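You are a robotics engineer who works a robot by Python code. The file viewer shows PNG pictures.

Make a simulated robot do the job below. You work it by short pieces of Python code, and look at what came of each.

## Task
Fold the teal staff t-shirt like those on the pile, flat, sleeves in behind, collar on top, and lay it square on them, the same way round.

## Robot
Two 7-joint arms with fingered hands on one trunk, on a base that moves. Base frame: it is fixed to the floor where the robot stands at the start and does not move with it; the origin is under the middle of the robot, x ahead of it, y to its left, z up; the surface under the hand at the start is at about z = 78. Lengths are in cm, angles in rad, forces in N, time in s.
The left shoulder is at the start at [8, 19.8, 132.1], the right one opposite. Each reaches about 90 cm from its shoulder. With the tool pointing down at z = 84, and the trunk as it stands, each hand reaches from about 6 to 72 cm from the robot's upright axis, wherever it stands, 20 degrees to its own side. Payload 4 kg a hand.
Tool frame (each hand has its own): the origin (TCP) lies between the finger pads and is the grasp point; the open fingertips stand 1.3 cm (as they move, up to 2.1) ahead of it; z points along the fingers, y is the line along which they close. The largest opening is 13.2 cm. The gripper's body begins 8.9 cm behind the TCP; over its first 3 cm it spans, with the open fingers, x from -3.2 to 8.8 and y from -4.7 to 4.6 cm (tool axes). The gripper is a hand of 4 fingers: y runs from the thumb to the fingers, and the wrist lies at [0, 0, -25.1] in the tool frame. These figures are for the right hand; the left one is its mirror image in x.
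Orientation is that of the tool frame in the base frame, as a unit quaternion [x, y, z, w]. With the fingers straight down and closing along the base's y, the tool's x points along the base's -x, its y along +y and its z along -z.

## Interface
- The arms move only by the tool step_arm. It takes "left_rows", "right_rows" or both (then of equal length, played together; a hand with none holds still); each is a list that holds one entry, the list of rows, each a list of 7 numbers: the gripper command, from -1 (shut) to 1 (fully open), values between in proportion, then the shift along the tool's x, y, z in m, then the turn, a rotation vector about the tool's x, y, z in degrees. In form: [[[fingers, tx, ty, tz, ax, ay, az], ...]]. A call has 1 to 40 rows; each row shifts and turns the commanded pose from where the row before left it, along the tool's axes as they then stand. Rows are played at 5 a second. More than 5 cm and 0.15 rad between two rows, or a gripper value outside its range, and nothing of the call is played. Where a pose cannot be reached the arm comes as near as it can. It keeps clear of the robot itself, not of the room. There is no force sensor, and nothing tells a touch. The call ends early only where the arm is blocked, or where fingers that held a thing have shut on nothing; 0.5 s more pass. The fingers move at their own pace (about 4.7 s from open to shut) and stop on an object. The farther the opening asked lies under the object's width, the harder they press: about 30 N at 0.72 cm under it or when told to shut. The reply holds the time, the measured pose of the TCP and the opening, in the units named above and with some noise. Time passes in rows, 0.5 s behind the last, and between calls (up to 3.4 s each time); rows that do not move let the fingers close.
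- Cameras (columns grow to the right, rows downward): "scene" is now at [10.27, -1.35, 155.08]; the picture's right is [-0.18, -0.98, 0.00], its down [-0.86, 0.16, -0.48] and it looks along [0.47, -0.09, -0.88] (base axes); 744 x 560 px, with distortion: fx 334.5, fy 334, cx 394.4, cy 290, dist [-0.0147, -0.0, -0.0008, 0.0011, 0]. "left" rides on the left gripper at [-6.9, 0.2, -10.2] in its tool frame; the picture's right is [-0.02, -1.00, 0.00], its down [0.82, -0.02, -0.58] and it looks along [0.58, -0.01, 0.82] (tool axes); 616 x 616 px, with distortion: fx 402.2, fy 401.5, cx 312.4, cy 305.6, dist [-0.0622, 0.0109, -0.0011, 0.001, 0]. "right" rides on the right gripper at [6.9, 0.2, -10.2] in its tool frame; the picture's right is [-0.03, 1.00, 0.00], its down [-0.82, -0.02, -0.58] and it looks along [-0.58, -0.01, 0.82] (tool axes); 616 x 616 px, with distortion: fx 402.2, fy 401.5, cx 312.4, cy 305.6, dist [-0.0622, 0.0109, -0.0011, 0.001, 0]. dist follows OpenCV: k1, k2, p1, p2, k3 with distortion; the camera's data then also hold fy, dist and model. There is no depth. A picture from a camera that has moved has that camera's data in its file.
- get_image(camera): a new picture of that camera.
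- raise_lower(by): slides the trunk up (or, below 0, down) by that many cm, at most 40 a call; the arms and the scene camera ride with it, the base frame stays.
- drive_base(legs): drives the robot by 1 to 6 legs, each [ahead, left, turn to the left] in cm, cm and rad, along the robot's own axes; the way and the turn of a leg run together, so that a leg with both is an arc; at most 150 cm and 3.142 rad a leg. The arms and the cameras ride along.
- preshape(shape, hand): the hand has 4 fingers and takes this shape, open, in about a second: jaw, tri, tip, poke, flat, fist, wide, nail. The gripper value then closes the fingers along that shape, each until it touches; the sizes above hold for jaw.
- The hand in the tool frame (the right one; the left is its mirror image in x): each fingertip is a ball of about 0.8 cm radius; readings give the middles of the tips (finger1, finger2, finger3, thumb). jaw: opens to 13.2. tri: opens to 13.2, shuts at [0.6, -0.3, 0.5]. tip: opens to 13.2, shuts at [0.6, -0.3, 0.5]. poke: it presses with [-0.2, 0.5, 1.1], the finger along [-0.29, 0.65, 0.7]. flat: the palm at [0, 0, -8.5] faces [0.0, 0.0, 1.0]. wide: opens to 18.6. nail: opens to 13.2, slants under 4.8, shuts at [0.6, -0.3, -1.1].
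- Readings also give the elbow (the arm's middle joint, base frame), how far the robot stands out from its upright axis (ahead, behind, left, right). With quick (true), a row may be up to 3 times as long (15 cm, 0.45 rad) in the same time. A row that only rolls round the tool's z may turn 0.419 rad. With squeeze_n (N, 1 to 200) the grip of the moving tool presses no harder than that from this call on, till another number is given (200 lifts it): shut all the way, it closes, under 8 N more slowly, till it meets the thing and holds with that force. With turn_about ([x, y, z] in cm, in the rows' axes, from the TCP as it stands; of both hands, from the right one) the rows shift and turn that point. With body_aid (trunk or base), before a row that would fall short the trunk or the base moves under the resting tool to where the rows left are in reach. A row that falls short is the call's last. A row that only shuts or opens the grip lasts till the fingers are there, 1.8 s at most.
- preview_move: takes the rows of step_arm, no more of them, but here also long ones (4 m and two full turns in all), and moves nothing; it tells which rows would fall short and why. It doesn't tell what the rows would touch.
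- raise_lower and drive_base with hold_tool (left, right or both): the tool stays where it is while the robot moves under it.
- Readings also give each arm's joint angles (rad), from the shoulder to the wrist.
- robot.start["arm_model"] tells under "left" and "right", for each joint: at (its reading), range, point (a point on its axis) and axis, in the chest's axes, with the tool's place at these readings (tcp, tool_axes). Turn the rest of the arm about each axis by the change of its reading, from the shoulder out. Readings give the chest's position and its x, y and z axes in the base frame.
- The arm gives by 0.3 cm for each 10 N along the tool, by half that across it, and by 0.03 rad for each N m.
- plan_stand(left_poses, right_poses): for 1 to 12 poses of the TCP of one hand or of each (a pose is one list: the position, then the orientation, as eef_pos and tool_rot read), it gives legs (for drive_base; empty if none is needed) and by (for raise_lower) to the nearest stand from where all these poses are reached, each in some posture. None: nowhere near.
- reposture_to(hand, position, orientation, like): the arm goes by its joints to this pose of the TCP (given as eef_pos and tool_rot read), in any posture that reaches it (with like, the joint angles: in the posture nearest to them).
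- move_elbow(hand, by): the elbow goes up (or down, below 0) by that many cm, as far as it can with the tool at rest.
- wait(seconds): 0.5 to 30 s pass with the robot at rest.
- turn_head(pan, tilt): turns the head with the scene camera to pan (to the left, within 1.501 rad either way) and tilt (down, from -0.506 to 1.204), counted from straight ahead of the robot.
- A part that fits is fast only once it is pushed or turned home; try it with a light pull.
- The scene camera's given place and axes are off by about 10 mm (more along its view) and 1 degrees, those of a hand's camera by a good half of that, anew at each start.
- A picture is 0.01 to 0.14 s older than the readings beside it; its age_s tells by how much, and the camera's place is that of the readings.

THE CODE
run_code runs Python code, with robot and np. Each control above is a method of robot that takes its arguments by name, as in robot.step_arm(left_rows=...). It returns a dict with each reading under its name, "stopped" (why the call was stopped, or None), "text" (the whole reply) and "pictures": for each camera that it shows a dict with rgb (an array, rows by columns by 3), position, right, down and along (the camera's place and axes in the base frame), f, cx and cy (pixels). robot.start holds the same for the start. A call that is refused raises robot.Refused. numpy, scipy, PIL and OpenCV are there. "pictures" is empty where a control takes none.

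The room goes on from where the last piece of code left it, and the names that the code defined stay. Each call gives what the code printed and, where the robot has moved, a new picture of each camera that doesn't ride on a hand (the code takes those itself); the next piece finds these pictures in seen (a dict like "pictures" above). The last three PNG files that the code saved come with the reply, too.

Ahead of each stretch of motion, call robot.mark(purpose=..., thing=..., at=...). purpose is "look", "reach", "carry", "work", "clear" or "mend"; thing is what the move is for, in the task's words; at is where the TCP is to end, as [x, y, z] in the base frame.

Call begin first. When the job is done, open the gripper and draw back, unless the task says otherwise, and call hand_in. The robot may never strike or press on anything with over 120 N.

Request:
begin()

```text
The code runs in /workdir/runs/start0.
clock: 0.0
left_eef_pos: [36.62, 13.16, 97.87]
left_tool_rot: [-0.001, 1.0, 0.001, 0.001]
left_finger_gap: 13.19
left_shape: jaw
left_fingertips: [[-1.79, 7.44, 0.54], [1.8, 7.43, 0.54], [1.84, -7.36, 0.52], [-1.74, -7.45, 0.57]]
left_joint angles: [-0.229, -0.92, 1.658, 1.321, 1.855, 2.848, -2.627]
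left_elbow: [8.6, 19.6, 111.9]
right_eef_pos: [35.3, -16.2, 97.91]
right_tool_rot: [0.0, 1.0, 0.0, 0.0]
right_finger_gap: 13.19
right_shape: jaw
right_fingertips: [[1.83, 7.37, 0.53], [-1.85, 7.38, 0.47], [-1.86, -7.46, 0.5], [1.78, -7.38, 0.54]]
right_joint angles: [-0.129, -1.007, 1.656, 1.412, 1.848, 2.861, 0.405]
right_elbow: [6.8, -19.9, 111.9]
trunk travel left (down, up): [-73.0, 11.0]
robot x, y, heading: [-0.25, 0.24, -0.003]
stands out: [46.0, 28.0, 29.0, 28.0]
chest position: [0.11, -0.01, 132.07]
chest axes: [[1.0, 0.0, -0.0008], [0.0, 1.0, 0.0001], [0.0008, -0.0001, 1.0]]
head pan, tilt: [-0.185, 1.066]
at 0 s; pictures: scene
```

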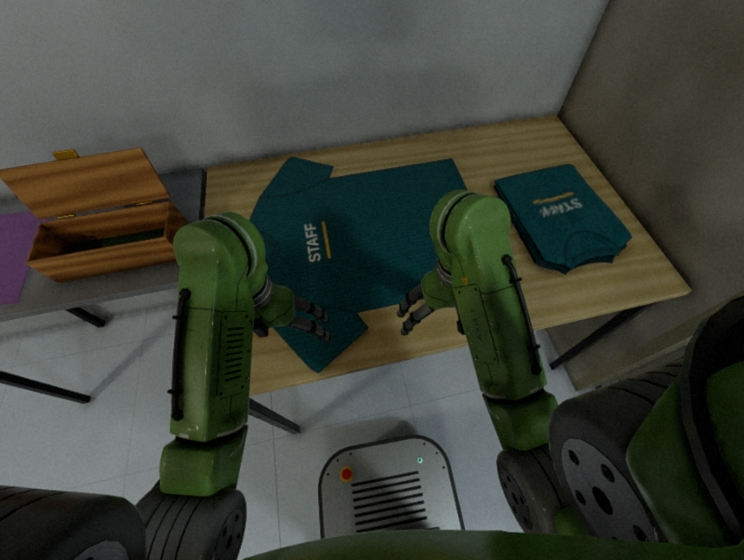

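```python
import numpy as np, cv2, json
from PIL import Image
print(robot.start.keys())
for k,v in robot.start.items():
    if k not in('pictures','text'): print(k,v)
P={}
for c in ['scene','left','right']:
    r=robot.get_image(camera=c)
    p=r['pictures'][c]; P[c]=p
    print(c,{k:v for k,v in p.items() if k!='rgb'})
    im=Image.fromarray(p['rgb'])
    if c=='scene': im=im.resize((1488,1120),Image.LANCZOS)
    im.save(f'{c}0.png')
```

```text
dict_keys(['stopped', 'text', 'clock', 'left_eef_pos', 'left_tool_rot', 'left_finger_gap', 'left_shape', 'left_fingertips', 'left_joint angles', 'left_elbow', 'right_eef_pos', 'right_tool_rot', 'right_finger_gap', 'right_shape', 'right_fingertips', 'right_joint angles', 'right_elbow', 'trunk travel left (down, up)', 'robot x, y, heading', 'stands out', 'chest position', 'chest axes', 'head pan, tilt', 'pictures', 'arm_model'])
stopped None
clock 0.0
left_eef_pos [36.62, 13.16, 97.87]
left_tool_rot [-0.001, 1.0, 0.001, 0.001]
left_finger_gap 13.19
left_shape jaw
left_fingertips [[-1.79, 7.44, 0.54], [1.8, 7.43, 0.54], [1.84, -7.36, 0.52], [-1.74, -7.45, 0.57]]
left_joint angles [-0.229, -0.92, 1.658, 1.321, 1.855, 2.848, -2.627]
left_elbow [8.6, 19.6, 111.9]
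right_eef_pos [35.3, -16.2, 97.91]
right_tool_rot [0.0, 1.0, 0.0, 0.0]
right_finger_gap 13.19
right_shape jaw
right_fingertips [[1.83, 7.37, 0.53], [-1.85, 7.38, 0.47], [-1.86, -7.46, 0.5], [1.78, -7.38, 0.54]]
right_joint angles [-0.129, -1.007, 1.656, 1.412, 1.848, 2.861, 0.405]
right_elbow [6.8, -19.9, 111.9]
trunk travel left (down, up) [-73.0, 11.0]
robot x, y, heading [-0.25, 0.24, -0.003]
stands out [46.0, 28.0, 29.0, 28.0]
chest position [0.11, -0.01, 132.07]
chest axes [[1.0, 0.0, -0.0008], [0.0, 1.0, 0.0001], [0.0008, -0.0001, 1.0]]
head pan, tilt [-0.185, 1.066]
arm_model {'left': {'at': [-0.22829, -0.91996, 1.65806, 1.32121, 1.85563, 2.84855, -2.62602], 'range': [[-1.8675, 1.8675], [-1.15192, 2.16421], [-0.45379, 1.65806], [0.03491, 2.56563], [-2.86234, 2.86234], [-2.86234, 2.86234], [-3.00197, 3.00197]], 'point': [[7.88, 19.76, 10.02], [7.89, 19.76, 0.02], [-5.11, 22.79, -10.17], [8.5, 19.62, -20.15], [18.54, 17.29, -18.74], [36.38, 13.14, -8.99], [36.4, 13.15, -15.99]], 'axis': [[-0.0008, 0.0001, 1.0], [-0.2264, -0.974, -0.0001], [-0.2264, -0.974, -0.0001], [-0.2264, -0.974, -0.0001], [-0.8597, 0.1999, -0.4701], [-0.7554, 0.4253, 0.4984], [-0.0031, -0.0013, 1.0]], 'slides': [False, False, False, False, False, False, False], 'tcp': [36.46, 13.18, -34.12], 'tool_axes': [[-1.0, -0.0013, -0.0031], [-0.0013, 1.0, 0.0013], [0.0031, 0.0013, -1.0]]}, 'right': {'at': [-0.12968, -1.00723, 1.65597, 1.41215, 1.84743, 2.86007, 0.40561], 'range': [[-1.8675, 1.8675], [-1.15192, 2.16421], [-0.45379, 1.65806], [0.03491, 2.56563], [-2.86234, 2.86234], [-2.86234, 2.86234], [-3.00197, 3.00197]], 'point': [[7.88, -19.74, 10.03], [7.89, -19.74, 0.02], [-6.18, -21.58, -8.96], [6.74, -19.9, -20.16], [16.96, -18.57, -18.73], [35.11, -16.2, -8.95], [35.12, -16.19, -15.95]], 'axis':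 [[0.0008, -0.0001, -1.0], [0.1293, -0.9916, 0.0002], [0.1293, -0.9916, 0.0002], [0.1293, -0.9916, 0.0002], [0.8745, 0.1141, 0.4714], [0.7962, 0.3422, -0.4989], [0.0014, 0.0005, -1.0]], 'slides': [False, False, False, False, False, False, False], 'tcp': [35.14, -16.19, -34.09], 'tool_axes': [[-1.0, -0.0004, -0.0014], [-0.0004, 1.0, 0.0005], [0.0014, 0.0005, -1.0]]}}
scene {'position': array([ 10.27,  -1.35, 155.08]), 'right': array([-1.840e-01, -9.829e-01,  1.000e-04]), 'down': array([-0.8607,  0.1611, -0.4829]), 'along': array([ 0.4746, -0.0889, -0.8757]), 'f': 334.5, 'cx': 394.4, 'cy': 290.0, 'fy': 334.0, 'dist': array([-0.0147, -0.    , -0.0008,  0.0011,  0.    ]), 'model': 'radial', 'age_s': 0.038}
left {'position': array([ 43.52,  13.4 , 108.01]), 'right': array([ 2.790e-02, -9.996e-01, -6.000e-04]), 'down': array([-0.8175, -0.0232,  0.5755]), 'along': array([-0.5753, -0.0156, -0.8178]), 'f': 402.2, 'cx': 312.4, 'cy': 305.6, 'fy': 401.5, 'dist': array([-0.0622,  0.0109, -0.0011,  0.001 ,  0.    ]), 'model': 'radial', 'age_s': 0.03}
right {'position': array([ 28.24, -15.94, 108.01]), 'right': array([ 2.390e-02,  9.997e-01, -3.000e-04]), 'down': array([ 0.8157, -0.0193,  0.5782]), 'along': array([ 0.578 , -0.014 , -0.8159]), 'f': 402.2, 'cx': 312.4, 'cy': 305.6, 'fy': 401.5, 'dist': array([-0.0622,  0.0109, -0.0011,  0.001 ,  0.    ]), 'model': 'radial', 'age_s': 0.038}
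at 0 s; pictures: scene0.png, left0.png, right0.png
```

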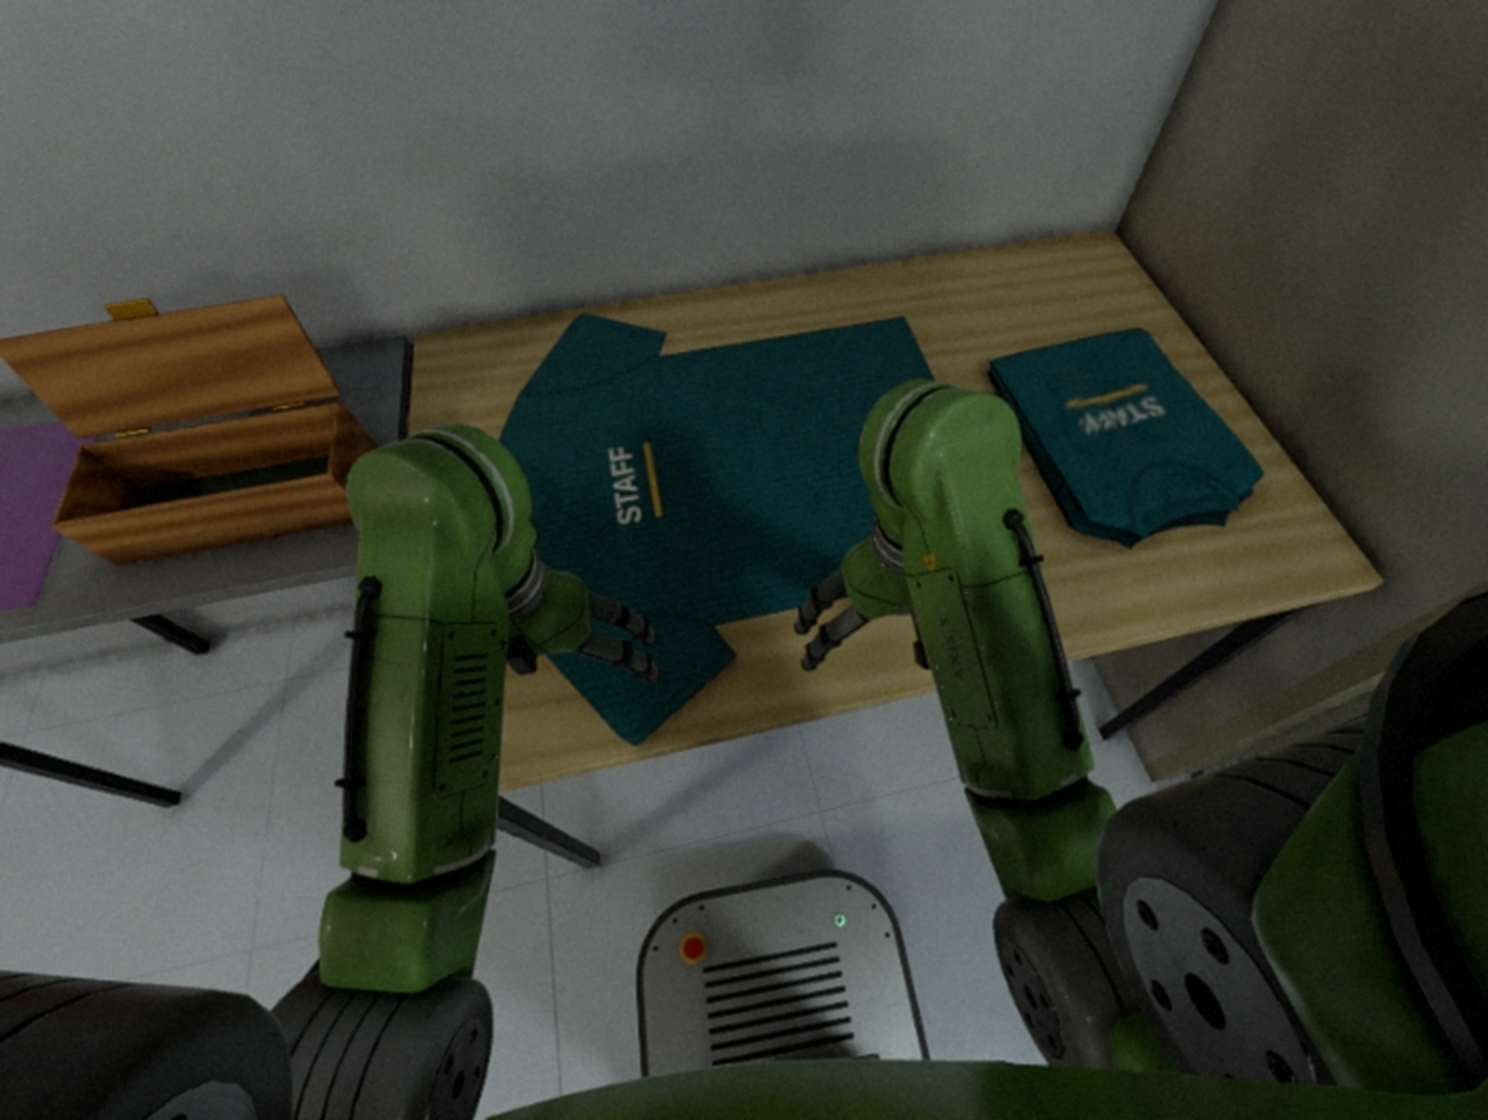

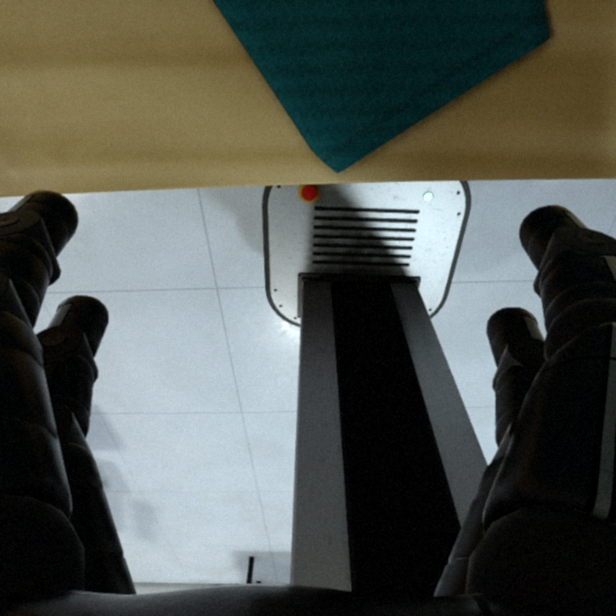

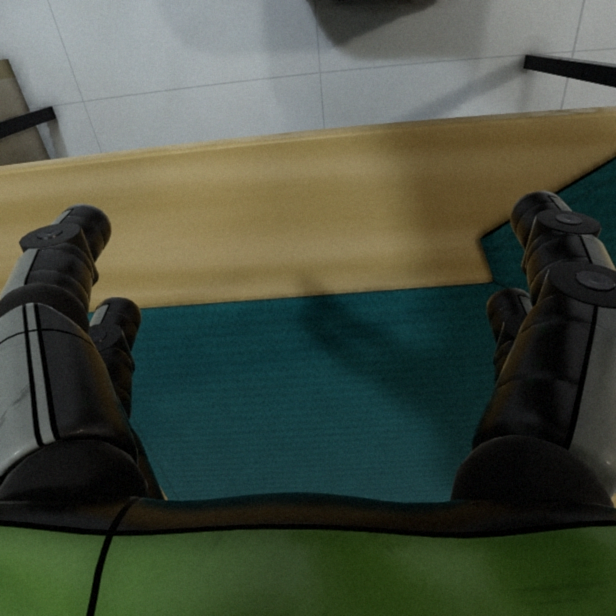

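```python
def proj(p,X):
    X=np.asarray(X,float); d=X-np.array(p['position'])
    x=d@np.array(p['right']); y=d@np.array(p['down']); z=d@np.array(p['along'])
    z=np.where(z<1e-3,1e-3,z)
    x=x/z;y=y/z; k1,k2,p1,p2,k3=p['dist']; r2=x*x+y*y
    r2c=np.minimum(r2,4)
    s=1+k1*r2c+k2*r2c**2+k3*r2c**3
    xd=x*s+2*p1*x*y+p2*(r2+2*x*x); yd=y*s+p1*(r2+2*y*y)+2*p2*x*y
    return np.stack([p['f']*xd+p['cx'],p['fy']*yd+p['cy']],-1)
def ray(p,u,v):
    K=np.array([[p['f'],0,p['cx']],[0,p['fy'],p['cy']],[0,0,1]])
    x,y=cv2.undistortPoints(np.array([[[u,v]]],float),K,np.array(p['dist'],float))[0,0]
    d=x*np.array(p['right'])+y*np.array(p['down'])+np.array(p['along'])
    return np.array(p['position']),d/np.linalg.norm(d)
def onz(p,u,v,z=78):
    o,d=ray(p,u,v); return o+d*(z-o[2])/d[2]
def ortho(p,z=78,xr=(15,105),yr=(-90,50),s=10,name='o.png',gain=1.6,grid=True):
    xs=np.arange(xr[1],xr[0],-1/s); ys=np.arange(yr[1],yr[0],-1/s)
    Y,X=np.meshgrid(ys,xs); uv=proj(p,np.stack([X,Y,np.full_like(X,z)],-1)).astype(np.float32)
    im=cv2.remap(p['rgb'],uv[...,0],uv[...,1],cv2.INTER_CUBIC)
    im=np.clip(255*(im/255.*gain)**0.9,0,255).astype(np.uint8).copy()
    if grid:
        ov=im.copy()
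        for x in range(int(np.ceil(xr[0]/10))*10,int(xr[1])+1,10):
            r=int((xr[1]-x)*s); cv2.line(ov,(0,r),(im.shape[1],r),(255,255,255),1)
        for y in range(int(np.ceil(yr[0]/10))*10,int(yr[1])+1,10):
            c=int((yr[1]-y)*s); cv2.line(ov,(c,0),(c,im.shape[0]),(255,255,255),1)
        im=cv2.addWeighted(im,0.75,ov,0.25,0)
        for x in range(int(np.ceil(xr[0]/10))*10,int(xr[1])+1,10):
            r=int((xr[1]-x)*s); cv2.putText(im,str(x),(2,r-2),0,0.5,(255,255,0),1)
        for y in range(int(np.ceil(yr[0]/10))*10,int(yr[1])+1,10):
            c=int((yr[1]-y)*s); cv2.putText(im,str(y),(c+2,14),0,0.5,(255,255,0),1)
    if name: Image.fromarray(im).save(name)
    return im
def avgimg(c,n=6):
    ps=[robot.get_image(camera=c)['pictures'][c] for _ in range(n)]
    p=dict(ps[-1]); p['rgb']=np.mean([q['rgb'] for q in ps],0).round().astype(np.uint8); return p
S0=avgimg('scene',8)
ortho(S0,name='o0.png')
Image.fromarray(np.clip(S0['rgb'][140:300,470:660]*2.2,0,255).astype(np.uint8)).resize((1330,1120),Image.LANCZOS).save('pile.png')
print(onz(P['left'],338,171), onz(S0,318,372))
print(onz(P['left'],551,37), onz(S0,367.5,327), onz(P['right'],481,238))
```

```text
[34.6876368 11.2740504 78.       ] [33.89293242 12.28638397 78.        ]
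[43.83233905 -1.80769834 78.        ] [42.95114258 -0.6802995  78.        ] [42.99018349 -2.38762197 78.        ]
at 0 s; pictures: o0.png, pile.png
```

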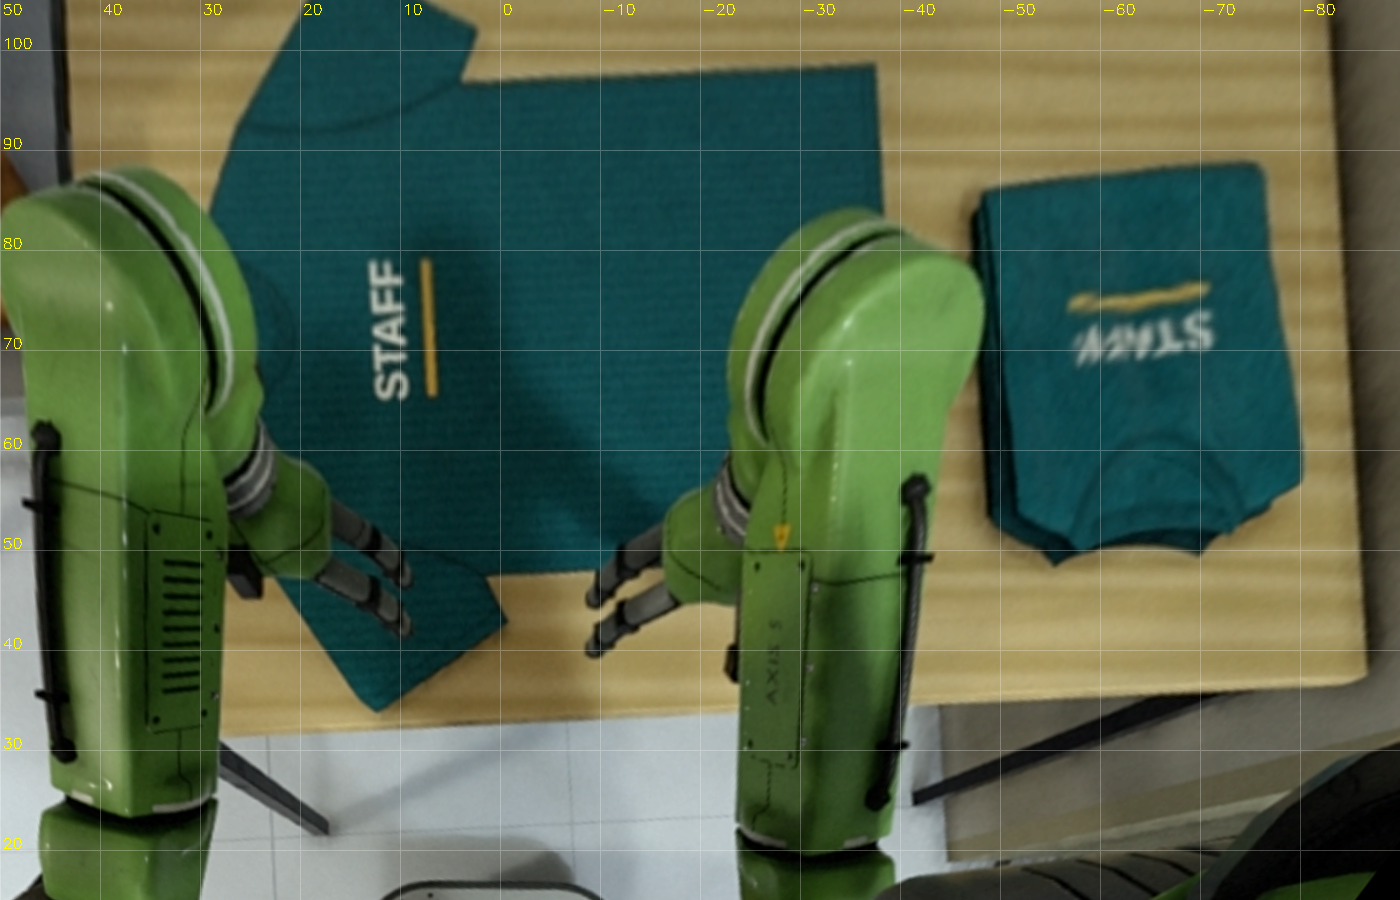

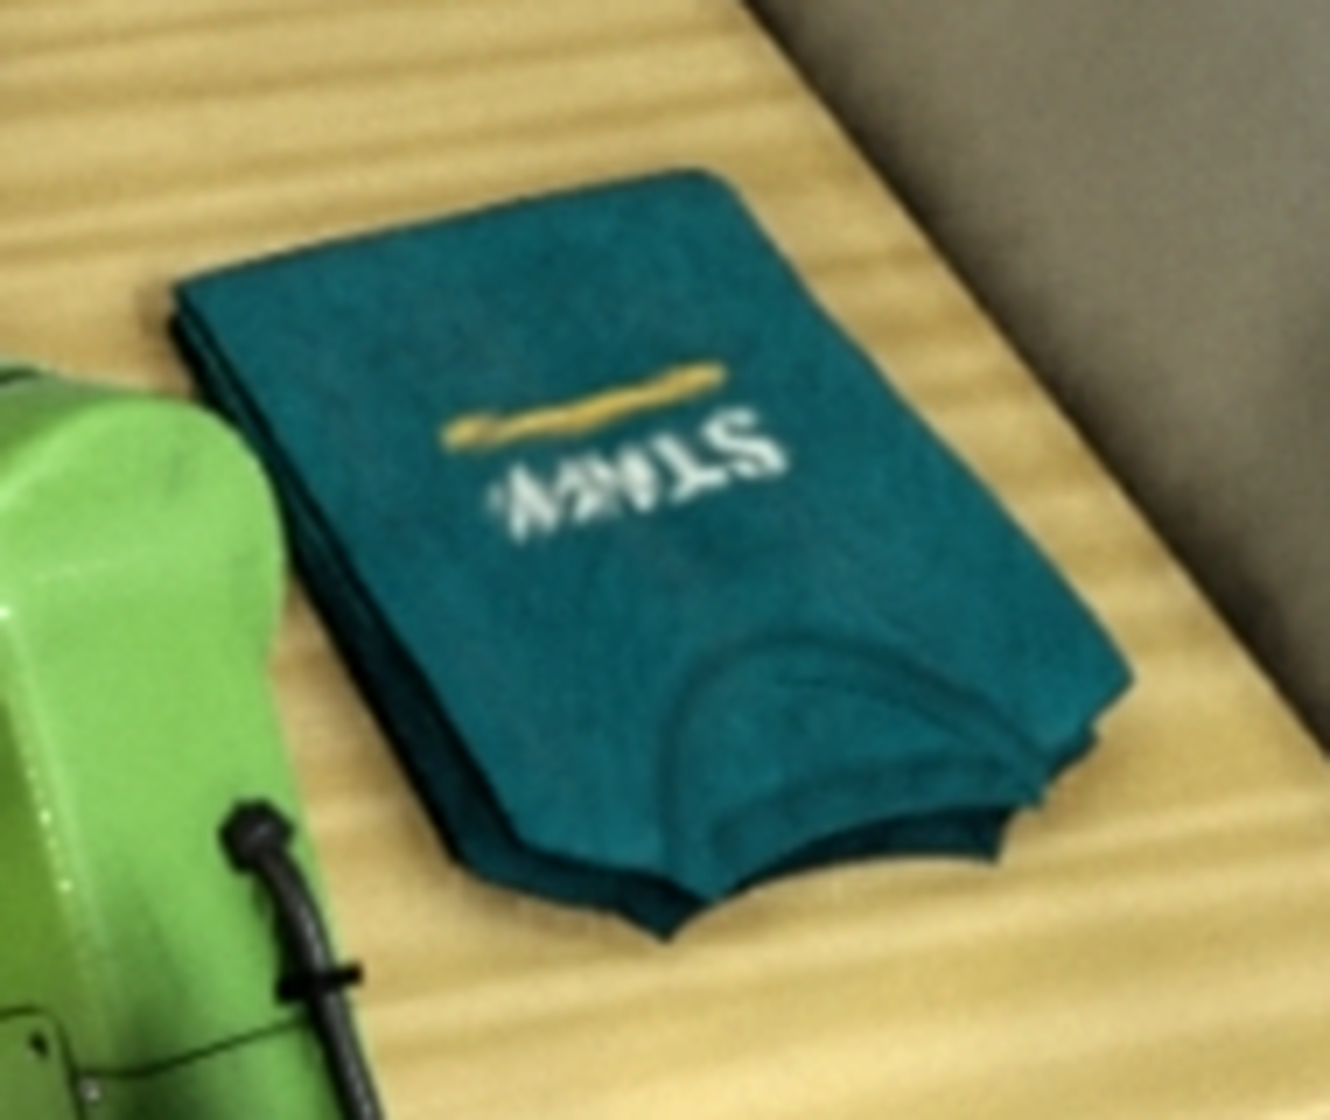

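```python
from scipy.spatial.transform import Rotation as Rot
from scipy.optimize import least_squares
np.set_printoptions(precision=2,suppress=True,linewidth=160)
for n,(u,v),z in [('legL',(597,860),0),('legR',(1105,735),0),('wallfoot',(1153,780),0),('wallfoot2',(1095,662),0),('tabFR',(1383,581),78),('tabBR',(1115,231),78),('tabBL',(414,333),78),('basefront',(760,880),30),
   ('farsleeve tip',(583,313),78),('farsleeve c',(666,332),78),('far armpit',(661,356),78),('far hem',(905,317),78),('far shoulder',(521,395),78),('near armpit',(716,625),78),('near c',(735,654),78),('near tip',(636,744),78)]:
    print(n,onz(S0,u/2-.25,v/2-.25,z))
ortho(S0,xr=(25,120),yr=(-45,45),s=12,name='o1.png',gain=2.0)
ortho(S0,z=82,xr=(40,95),yr=(-90,-35),s=18,name='o2.png',gain=2.0)
R0=avgimg('right',6); L0=avgimg('left',6)
ortho(R0,xr=(25,95),yr=(-55,20),s=14,name='o3.png',gain=1.3)
```

```text
legL [34.08 36.48  0.  ]
legR [ 39.72 -82.45   0.  ]
wallfoot [ 27.82 -89.03   0.  ]
wallfoot2 [ 57.54 -87.48   0.  ]
tabFR [ 37.42 -86.56  78.  ]
tabBR [114.05 -82.46  78.  ]
tabBL [109.95  43.75  78.  ]
basefront [21.16  1.75 30.  ]
farsleeve tip [109.48  15.71  78.  ]
farsleeve c [102.17   2.29  78.  ]
far armpit [96.71  3.61 78.  ]
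far hem [ 98.35 -37.66  78.  ]
far shoulder [92.27 25.92 78.  ]
near armpit [47.4   1.16 78.  ]
near c [43.03 -0.63 78.  ]
near tip [33.96 12.34 78.  ]
at 0 s; pictures: o1.png, o2.png, o3.png
```

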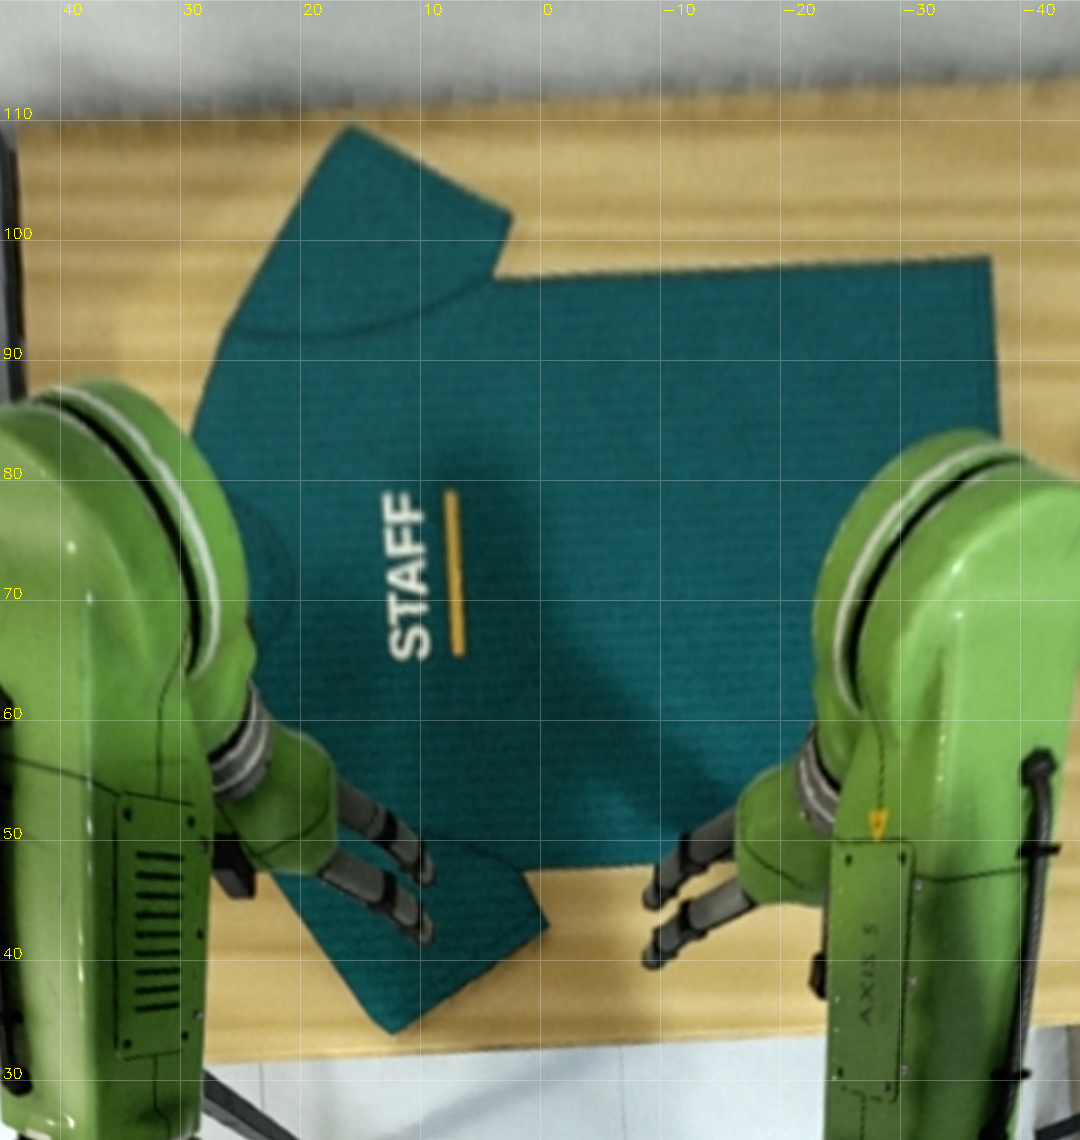

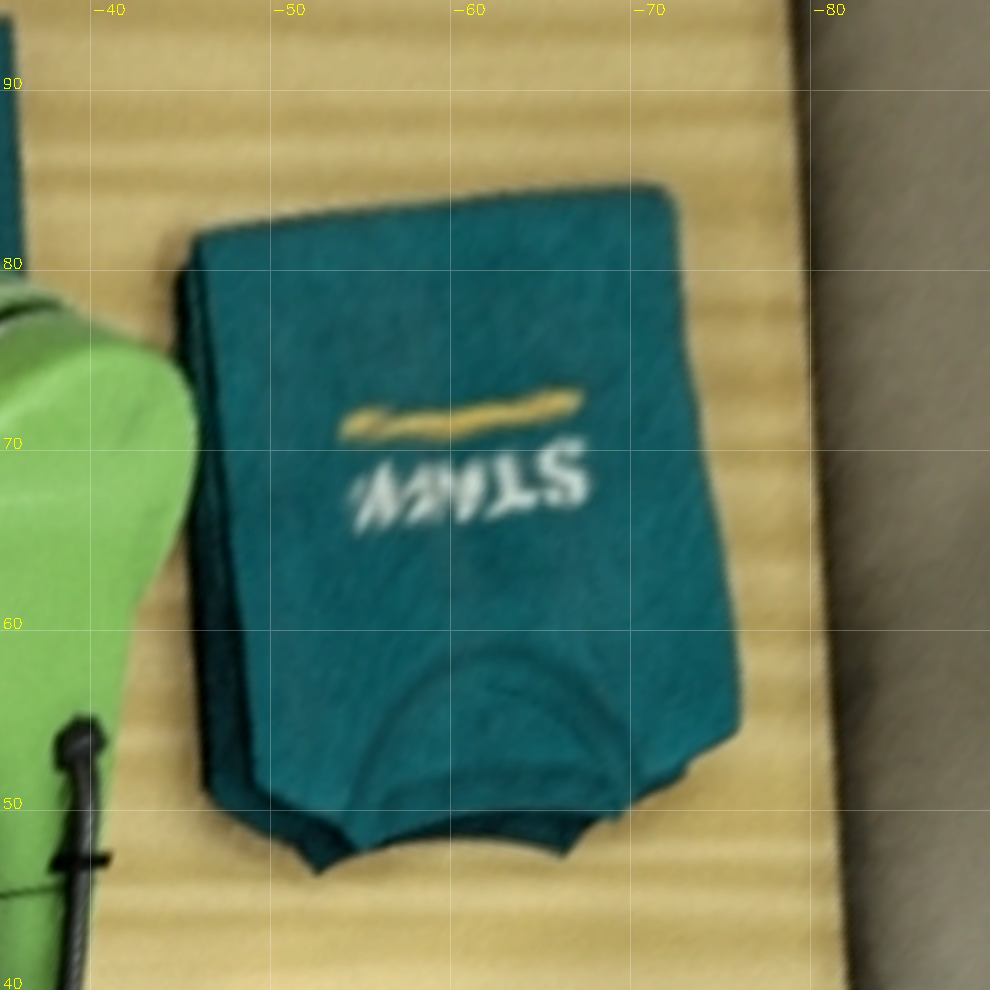

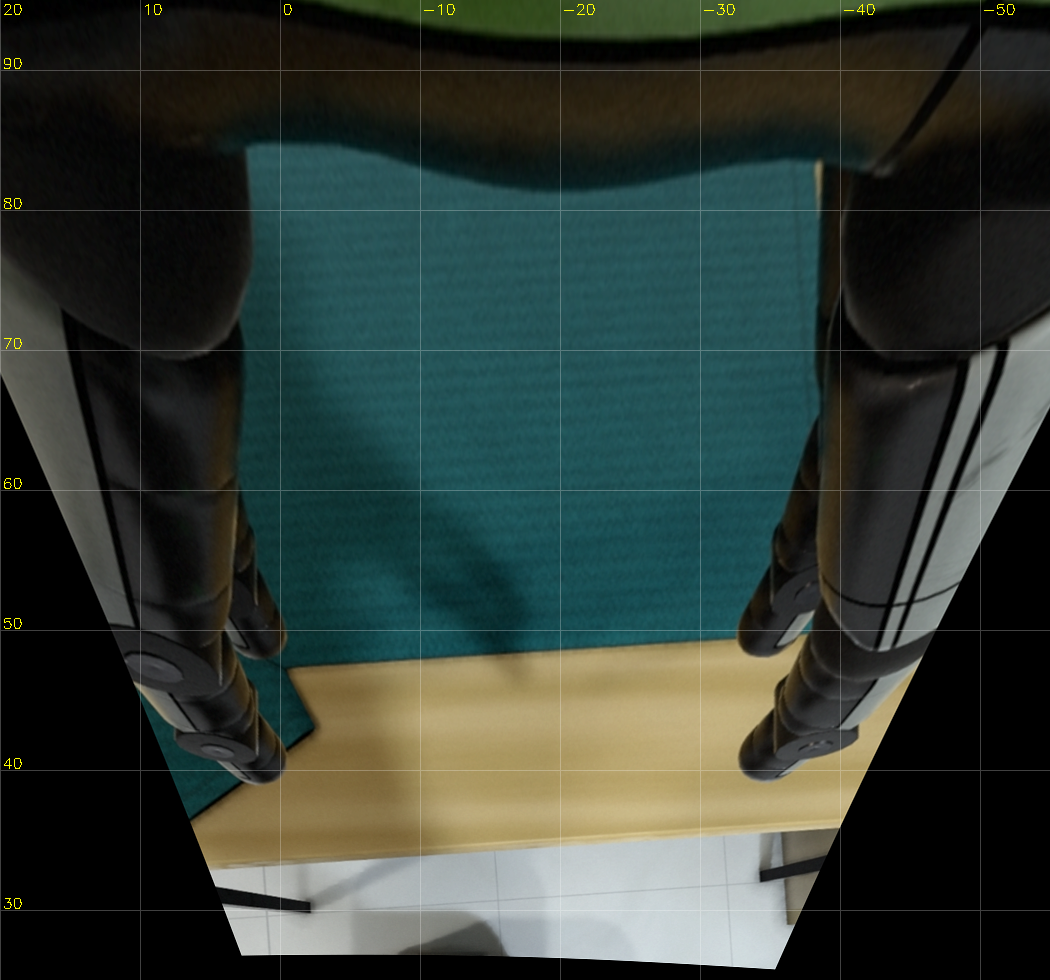

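```python
AM=robot.start['arm_model']
def fk(h,q,full=False):
    m=AM[h]; R=np.eye(3); t=np.zeros(3); pts=[]
    for i in range(7):
        a=np.array(m['axis'][i]); a=a/np.linalg.norm(a); p=np.array(m['point'][i])
        pts.append(R@p+t)
        Ri=Rot.from_rotvec(a*(q[i]-m['at'][i])).as_matrix()
        t=R@(p-Ri@p)+t; R=R@Ri
    T=np.array(m['tool_axes']).T
    if full: return R@np.array(m['tcp'])+t,R@T,pts
    return R@np.array(m['tcp'])+t,R@T
def ik(h,pos,Rm,base=(0,0,0),cz=132.07,q0=None,tries=1):
    Rb=Rot.from_euler('z',base[2]).as_matrix()
    pl=Rb.T@(np.array(pos)-np.array([base[0],base[1],cz])); Rl=Rb.T@Rm
    rg=np.array(AM[h]['range']); best=None
    q0=np.array(AM[h]['at'] if q0 is None else q0,float)
    for k in range(tries):
        qs=q0 if k==0 else q0+np.random.randn(7)*0.5
        qs=np.clip(qs,rg[:,0]+.02,rg[:,1]-.02)
        def f(q):
            p,R=fk(h,q); return np.r_[p-pl,20*Rot.from_matrix(R@Rl.T).as_rotvec(),0.02*(q-q0)]
        s=least_squares(f,qs,bounds=(rg[:,0],rg[:,1]),max_nfev=60)
        e=np.linalg.norm(s.fun[:6])
        if best is None or e<best[0]: best=(e,s.x)
        if e<0.1: break
    return best
RD=np.diag([-1.,1,-1])
def ori(yaw,lean=0,az=0):
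    # yaw deg about base z from fingers-down; lean deg: fingers tip toward horizontal direction az (deg)
    d=np.radians(az); ax=np.array([np.sin(d),-np.cos(d),0])
    return Rot.from_rotvec(ax*np.radians(lean)).as_matrix()@Rot.from_euler('z',yaw,degrees=True).as_matrix()@RD
print(ori(-90,30,0))
import time; t0=time.time()
qL=np.array([0.2,-0.2,0.8,1.0,1.8,2.2,-1.0])
for cz in (122,132,142):
  for lean in (-20,0,35):
    for z in (80,92,105):
        s=''
        for x in range(20,80,5):
            e,q=ik('left',(x,30,z),ori(-90,lean),cz=cz,q0=qL)
            s+=' %2d'%x if e<0.2 else '  .'
        print(cz,lean,z,s)
print(time.time()-t0)
```

```text
[[-0.    0.87  0.5 ]
 [ 1.    0.    0.  ]
 [-0.    0.5  -0.87]]
122 -20 80   . 25  . 35 40 45 50 55 60  .  .  .
122 -20 92   .  .  .  .  .  .  .  . 60  .  .  .
122 -20 105   .  .  .  .  .  .  .  .  .  .  .  .
122 0 80  20 25 30 35 40 45 50 55 60 65  .  .
122 0 92   .  .  .  .  .  . 50 55 60 65 70  .
122 0 105   .  .  .  .  .  .  .  . 60 65 70  .
122 35 80   .  .  .  .  .  .  .  .  .  .  .  .
122 35 92   .  .  .  .  .  .  .  .  .  .  .  .
122 35 105   .  .  .  .  .  .  .  .  .  .  .  .
132 -20 80  20 25 30 35 40 45 50 55  .  .  .  .
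132 -20 92   .  .  .  . 40 45 50 55 60  .  .  .
132 -20 105   .  .  .  .  .  .  .  . 60  .  .  .
132 0 80  20 25 30 35 40 45 50 55 60 65  .  .
132 0 92  20 25 30 35 40 45 50 55 60 65 70  .
132 0 105   .  .  .  .  .  .  . 55 60 65 70  .
132 35 80  20  .  .  .  .  .  .  .  .  .  .  .
132 35 92   .  .  .  .  .  .  .  .  .  .  .  .
132 35 105   .  .  .  .  .  .  .  .  .  .  .  .
142 -20 80  20 25 30 35 40 45 50  .  .  .  .  .
142 -20 92  20 25 30 35 40 45 50 55  .  .  .  .
142 -20 105   .  .  .  .  . 45 50 55 60  .  .  .
142 0 80  20 25 30 35 40 45 50 55 60  .  .  .
142 0 92  20 25 30 35 40 45 50 55 60 65  .  .
142 0 105   . 25 30 35 40 45 50 55 60 65 70  .
142 35 80  20  .  .  .  .  .  .  .  .  .  .  .
142 35 92   .  .  .  .  .  .  .  .  .  .  .  .
142 35 105   .  .  .  .  .  .  .  .  .  .  .  .
10.288735151290894
at 0 s; pictures: none, as the robot has not moved
```

```python
for lean in (0,10,20,30,40,60):
    for x in (30,45,60):
        e,q=ik('left',(x,30,80),ori(-90,lean),q0=qL,tries=4); print(lean,x,round(e,2),q)
m=AM['left']; a=np.array(m['axis']); print(np.degrees(np.arccos(a[4]@a[5])),np.degrees(np.arccos(a[5]@a[6])))
```

```text
0 30 0.0 [ 0.43 -0.53  0.46  1.91  2.28  2.33  1.85]
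0 45 0.0 [ 0.27 -0.09  0.46  1.45  2.3   2.3   2.03]
0 60 0.0 [0.19 0.53 0.21 0.87 2.5  1.96 2.31]
10 30 0.0 [ 0.52 -0.72  0.56  1.93  2.58  1.98  1.98]
10 45 0.0 [ 0.3  -0.26  0.54  1.54  2.52  2.03  2.17]
10 60 0.0 [0.21 0.29 0.39 1.   2.61 1.82 2.36]
20 30 0.0 [ 0.65 -0.82  0.53  1.99  2.84  1.69  1.97]
20 45 0.0 [ 0.35 -0.92  1.66  0.67  0.49 -1.28 -0.03]
20 60 0.0 [0.23 0.11 0.46 1.13 2.74 1.63 2.42]
30 30 7.02 [-0.03 -1.15  0.59  1.92  2.48  0.92 -3.  ]
30 45 6.3 [ 0.07 -1.15  1.66  0.71  2.58  0.72 -3.  ]
30 60 0.0 [0.25 0.06 0.28 1.38 2.86 1.44 2.46]
40 30 0.0 [ 1.05 -1.15  0.81  1.73 -2.83  1.3   1.51]
40 45 2.54 [ 0.31 -0.2  -0.21  2.16  2.86  1.33  2.48]
40 60 1.69 [ 0.22  0.21 -0.21  1.73  2.86  1.27  2.58]
60 30 0.0 [ 1.54 -1.02  0.64  1.6   1.57 -1.64 -1.37]
60 45 0.0 [ 0.59 -0.99  1.09  1.12  1.31 -0.65 -1.24]
60 60 0.0 [ 0.33 -0.54  1.27  0.45  1.18 -0.37 -1.14]
59.99093507731285 59.987504997863
at 0 s; pictures: none, as the robot has not moved
```

```python
qL=np.array([0.2,-0.2,0.6,1.3,2.2,2.3,-1.0]); qR=np.array([0.2,-0.2,0.6,1.3,2.2,2.3,-1.0])
for cz in (122,132,142):
  for lean in (-20,-10,0,15,25,35):
    for z in (80,92,105):
        s=''
        for x in range(20,80,5):
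            e,q=ik('left',(x,30,z),ori(90,lean),cz=cz,q0=qL)
            s+=' %2d'%x if e<0.2 and q[5]>0 else '  .'
        print(cz,'%4d'%lean,'%4d'%z,s)
print(ik('right',(45,-30,80),ori(90),q0=qR),ik('left',(45,30,80),ori(90),q0=qL))
```

```text
122  -20   80   . 25  . 35 40 45 50 55 60  .  .  .
122  -20   92   .  .  .  .  .  .  .  . 60  .  .  .
122  -20  105   .  .  .  .  .  .  .  .  .  .  .  .
122  -10   80  20 25 30 35 40 45 50 55 60 65  .  .
122  -10   92   .  .  .  .  .  . 50 55 60 65  .  .
122  -10  105   .  .  .  .  .  .  .  .  . 65  .  .
122    0   80  20 25 30 35 40 45 50 55 60 65  .  .
122    0   92   .  .  .  .  .  . 50 55 60 65 70  .
122    0  105   .  .  .  .  .  .  .  . 60 65 70  .
122   15   80  20 25 30 35 40 45 50 55 60 65 70 75
122   15   92   .  . 30 35 40 45 50 55 60 65 70 75
122   15  105   .  .  .  .  .  .  . 55 60 65 70 75
122   25   80  20 25 30 35 40 45 50 55 60 65 70 75
122   25   92   . 25 30 35 40 45 50 55 60 65 70 75
122   25  105   .  .  .  .  .  . 50 55 60 65 70 75
122   35   80  20  .  .  . 40 45 50 55 60 65 70 75
122   35   92   . 25 30 35 40 45 50 55 60 65 70 75
122   35  105   .  .  . 35 40 45 50 55 60 65 70 75
132  -20   80  20 25 30 35 40 45 50 55  .  .  .  .
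132  -20   92   .  .  .  . 40 45 50 55 60  .  .  .
132  -20  105   .  .  .  .  .  .  .  . 60  .  .  .
132  -10   80  20 25 30 35 40 45 50 55 60  .  .  .
132  -10   92   . 25 30 35 40 45 50 55 60 65  .  .
132  -10  105   .  .  .  .  .  .  . 55 60 65  .  .
132    0   80  20 25 30 35 40 45 50 55 60 65  .  .
132    0   92  20 25 30 35 40 45 50 55 60 65 70  .
132    0  105   .  .  .  .  .  .  . 55 60 65 70  .
132   15   80  20 25 30 35 40 45 50 55 60 65 70  .
132   15   92  20 25 30 35 40 45 50 55 60 65 70 75
132   15  105   .  .  . 35 40 45 50 55 60 65 70 75
132   25   80   .  .  . 35 40 45 50 55 60 65 70  .
132   25   92  20 25 30 35 40 45 50 55 60 65 70 75
132   25  105   .  . 30 35 40 45 50 55 60 65 70 75
132   35   80   .  .  .  .  .  .  .  .  .  .  .  .
132   35   92  20  .  . 35 40 45 50 55 60 65 70 75
132   35  105   . 25 30 35 40 45 50 55 60 65 70 75
142  -20   80  20 25 30 35 40 45 50  .  .  .  .  .
142  -20   92  20 25 30 35 40 45 50 55  .  .  .  .
142  -20  105   .  .  .  .  . 45 50 55 60  .  .  .
142  -10   80  20 25 30 35 40 45 50 55  .  .  .  .
142  -10   92  20 25 30 35 40 45 50 55 60  .  .  .
142  -10  105   .  .  .  . 40 45 50 55 60 65  .  .
142    0   80  20 25 30 35 40 45 50 55 60  .  .  .
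142    0   92  20 25 30 35 40 45 50 55 60 65  .  .
142    0  105   . 25 30 35 40 45 50 55 60 65 70  .
142   15   80   .  . 30 35 40 45 50 55 60  .  .  .
142   15   92  20 25 30 35 40 45 50 55 60 65 70  .
142   15  105  20 25 30 35 40 45 50 55 60 65 70 75
142   25   80   .  .  .  .  .  .  .  .  .  .  .  .
142   25   92   .  .  . 35 40 45 50 55 60 65 70  .
142   25  105  20 25 30 35 40 45 50 55 60 65 70 75
142   35   80   .  .  .  .  .  .  .  .  .  .  .  .
142   35   92   .  .  .  .  .  .  .  .  .  .  .  .
142   35  105  20  .  . 35 40 45 50 55 60 65 70 75
(np.float64(5.68903602681557e-06), array([ 0.27, -0.16,  0.61,  1.34,  2.34,  2.25, -1.08])) (np.float64(5.694159287274938e-06), array([ 0.27, -0.16,  0.61,  1.34,  2.34,  2.25, -1.07]))
at 0 s; pictures: none, as the robot has not moved
```

```python
CMD={}; LAST={}
def sync(r,hands=('left','right')):
    for h in hands:
        g=CMD[h][2] if h in CMD else 1.0
        CMD[h]=[np.array(r[h+'_eef_pos'],float),Rot.from_quat(r[h+'_tool_rot']).as_matrix(),g]
def show(r,tips=True):
    LAST.update({k:v for k,v in r.items() if k!='pictures'})
    print('t',r['clock'],'stopped',r['stopped'],'base',r['robot x, y, heading'],'chest',r['chest position'])
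    for h in ('left','right'):
        Rm=Rot.from_quat(r[h+'_tool_rot']).as_matrix()
        e=np.array(r[h+'_eef_pos'])-CMD[h][0]; er=np.degrees(Rot.from_matrix(Rm@CMD[h][1].T).as_rotvec())
        print(h,r[h+'_eef_pos'],'err',e,er,'gap',r[h+'_finger_gap'],'q',r[h+'_joint angles'])
        if tips: print('    tips',r[h+'_fingertips'])
def rows_for(h,poses):
    p0,R0,_=CMD[h]; rows=[]
    for p,R,g in poses:
        d=R0.T@(np.array(p)-p0)/100; a=np.degrees(Rot.from_matrix(R0.T@R).as_rotvec())
        rows.append([float(np.clip(g,-1,1))]+[float(x) for x in d]+[float(x) for x in a]); p0,R0=np.array(p,float),R
    return rows
def play(L=None,R=None,preview=False,tips=True,**kw):
    a={}
    if L is not None: a['left_rows']=[rows_for('left',L)]
    if R is not None: a['right_rows']=[rows_for('right',R)]
    if preview:
        r=robot.preview_move(**a); print(r['text']); return r
    r=robot.step_arm(**a,**kw)
    if L is not None: CMD['left']=[np.array(L[-1][0],float),L[-1][1],L[-1][2]]
    if R is not None: CMD['right']=[np.array(R[-1][0],float),R[-1][1],R[-1][2]]
    show(r,tips); return r
def seg(a,b,n,ease=True):
    out=[]; rv=Rot.from_matrix(b[1]@a[1].T).as_rotvec()
    for i in range(1,n+1):
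        t=i/n; s=(0.5*t+0.5*(3*t*t-2*t**3)) if ease else t
        out.append([np.array(a[0])+(np.array(b[0])-a[0])*s,Rot.from_rotvec(rv*s).as_matrix()@a[1],a[2]+(b[2]-a[2])*t])
    return out
robot.mark(purpose='reach',thing='teal staff t-shirt',at=[58,23,86])
r=robot.drive_base(legs=[[10.2,-6.3,0.053]])
sync(r); show(r); print(r['text'])
S1=avgimg('scene',8); ortho(S1,xr=(25,120),yr=(-90,45),s=10,name='o1.png',gain=2.0)
R1=avgimg('right',4); L1=avgimg('left',4)
Image.fromarray(np.hstack([L1['rgb'],R1['rgb']])).save('h.png')
```

```text
t 1.9 stopped None base [10.72, -5.82, 0.057] chest [10.8, -5.97, 132.07]
left [46.48, 9.17, 97.81] err [0. 0. 0.] [0. 0. 0.] gap 13.19 q [-0.229, -0.922, 1.658, 1.321, 1.855, 2.848, -2.627]
    tips [[-1.79, 7.44, 0.54], [1.8, 7.43, 0.54], [1.84, -7.36, 0.52], [-1.74, -7.45, 0.57]]
right [46.76, -20.23, 97.84] err [0. 0. 0.] [0. 0. 0.] gap 13.19 q [-0.129, -1.009, 1.655, 1.414, 1.848, 2.861, 0.405]
    tips [[1.83, 7.37, 0.53], [-1.85, 7.38, 0.47], [-1.86, -7.46, 0.5], [1.78, -7.38, 0.54]]
clock: 1.9
left_eef_pos: [46.48, 9.17, 97.81]
left_tool_rot: [-0.028, 1.0, 0.001, 0.0]
left_finger_gap: 13.19
left_shape: jaw
left_fingertips: [[-1.79, 7.44, 0.54], [1.8, 7.43, 0.54], [1.84, -7.36, 0.52], [-1.74, -7.45, 0.57]]
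left_joint angles: [-0.229, -0.922, 1.658, 1.321, 1.855, 2.848, -2.627]
left_elbow: [18.1, 14.2, 111.9]
right_eef_pos: [46.76, -20.23, 97.84]
right_tool_rot: [-0.027, 1.0, 0.001, -0.001]
right_finger_gap: 13.19
right_shape: jaw
right_fingertips: [[1.83, 7.37, 0.53], [-1.85, 7.38, 0.47], [-1.86, -7.46, 0.5], [1.78, -7.38, 0.54]]
right_joint angles: [-0.129, -1.009, 1.655, 1.414, 1.848, 2.861, 0.405]
right_elbow: [18.4, -25.4, 111.9]
trunk travel left (down, up): [-73.0, 11.0]
robot x, y, heading: [10.72, -5.82, 0.057]
stands out: [46.0, 28.0, 29.0, 28.0]
chest position: [10.8, -5.97, 132.07]
chest axes: [[0.9985, 0.0539, -0.0016], [-0.0539, 0.9985, 0.0006], [0.0016, -0.0005, 1.0]]
head pan, tilt: [-0.185, 1.066]
at 2 s; pictures: scene, o1.png, h.png
```

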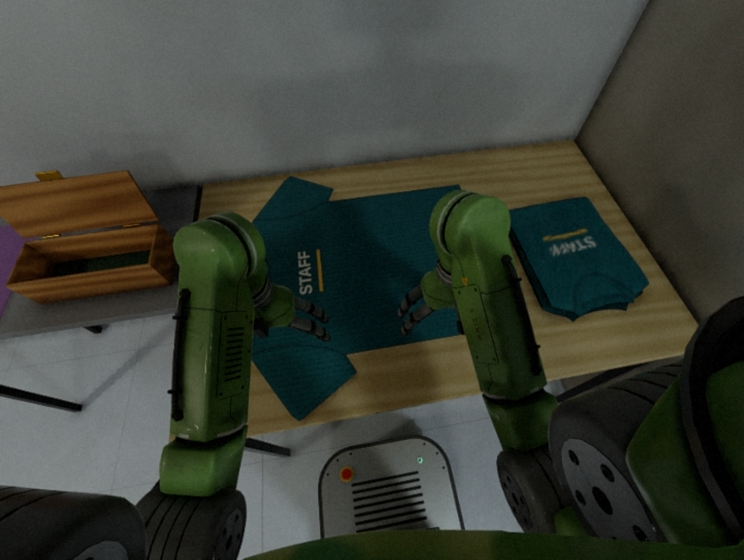

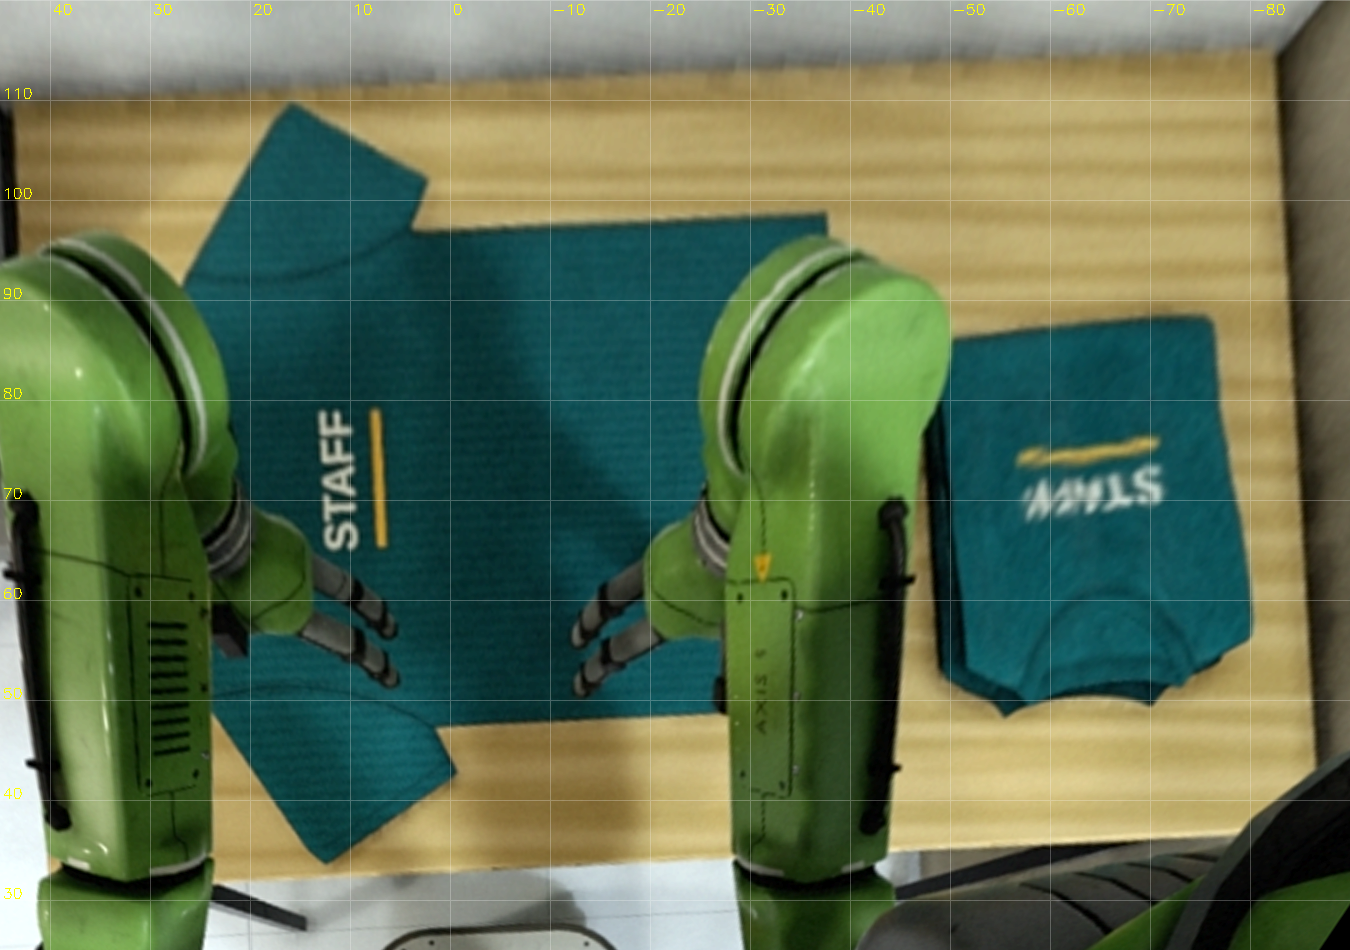

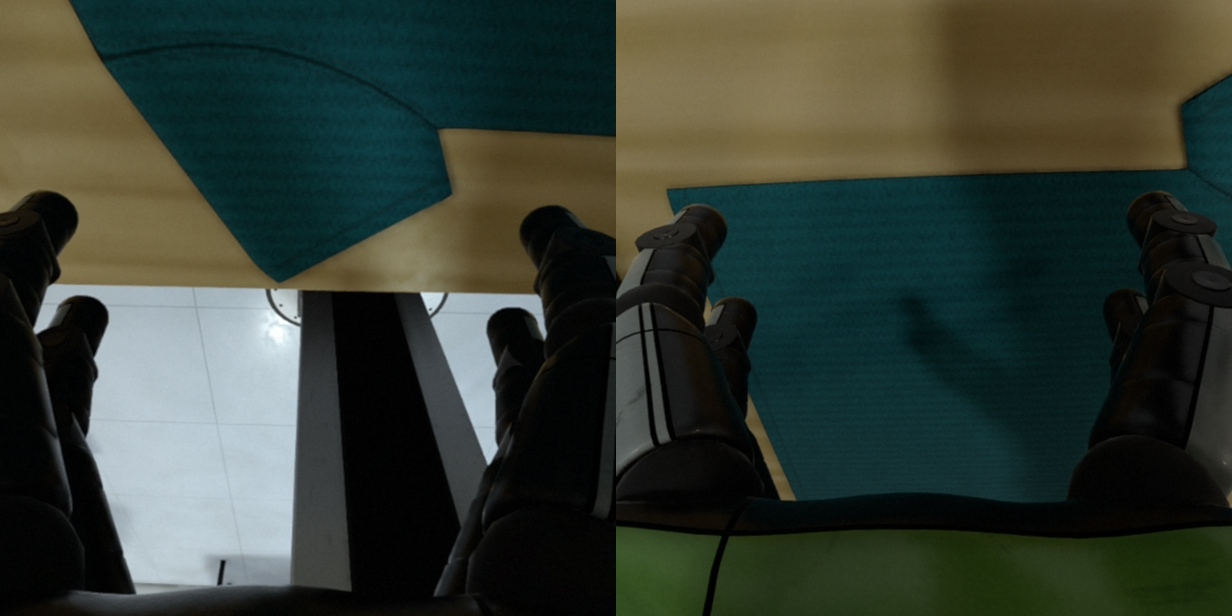

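```python
for n,p,uv in [('L shoulder',L1,(103,62)),('L tip',L1,(279,282)),('L c',L1,(452,194)),('L armpit',L1,(439,128)),('R hem',R1,(51,189)),('R armpit',R1,(569,168)),('R c',R1,(565,105))]:
    print(n,onz(p,*uv,78.2))
def tri(obs):
    A=np.zeros((3,3));b=np.zeros(3)
    for p,u,v in obs:
        o,d=ray(p,u,v); M=np.eye(3)-np.outer(d,d); A+=M;b+=M@o
    return np.linalg.solve(A,b)
print(tri([(L0,338,171),(L1,279,282)]),tri([(L0,551,37),(L1,452,194)]),tri([(R0,481,238),(R1,565,105)]),tri([(L1,452,194),(R1,565,105)]))
# shirt frame
th=np.radians(3.0); EV=np.array([np.cos(th),np.sin(th),0]); EU=np.array([-np.sin(th),np.cos(th),0])
O=np.array([72.2,1.5,0])
def W(v,u,z): return O+EV*v+EU*u+np.array([0,0,z])
pl=W(-13.3,21.3,86); pr=W(-13.3,-37.6,86); print(pl,pr)
YAW=93
L=seg(CMD['left'],[pl,ori(YAW),0.0],14); R=seg(CMD['right'],[pr,ori(YAW),0.0],14)
play(L,R,preview=True)
```

```text
L shoulder [50.67 23.29 78.2 ]
L tip [34.7  11.19 78.2 ]
L c [43.71 -1.67 78.2 ]
L armpit [48.3   0.53 78.2 ]
R hem [ 50.32 -40.23  78.2 ]
R armpit [47.57 -0.94 78.2 ]
R c [43.32 -2.87 78.2 ]
[34.73 11.24 78.22] [43.83 -1.53 78.55] [43.52 -1.95 76.82] [43.4  -2.15 77.02]
[57.8  22.07 86.  ] [ 60.89 -36.74  86.  ]
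every row is in reach
left fingertips at the last pose, as now bent (base frame): [[50.2, 23.5, 85.6], [50.4, 20.0, 85.6], [65.2, 20.7, 85.6], [65.0, 24.3, 85.6]]
right fingertips at the last pose, as now bent (base frame): [[53.5, -38.9, 85.6], [53.3, -35.3, 85.6], [68.1, -34.5, 85.6], [68.3, -38.1, 85.6]]
at 2 s; pictures: scene
```

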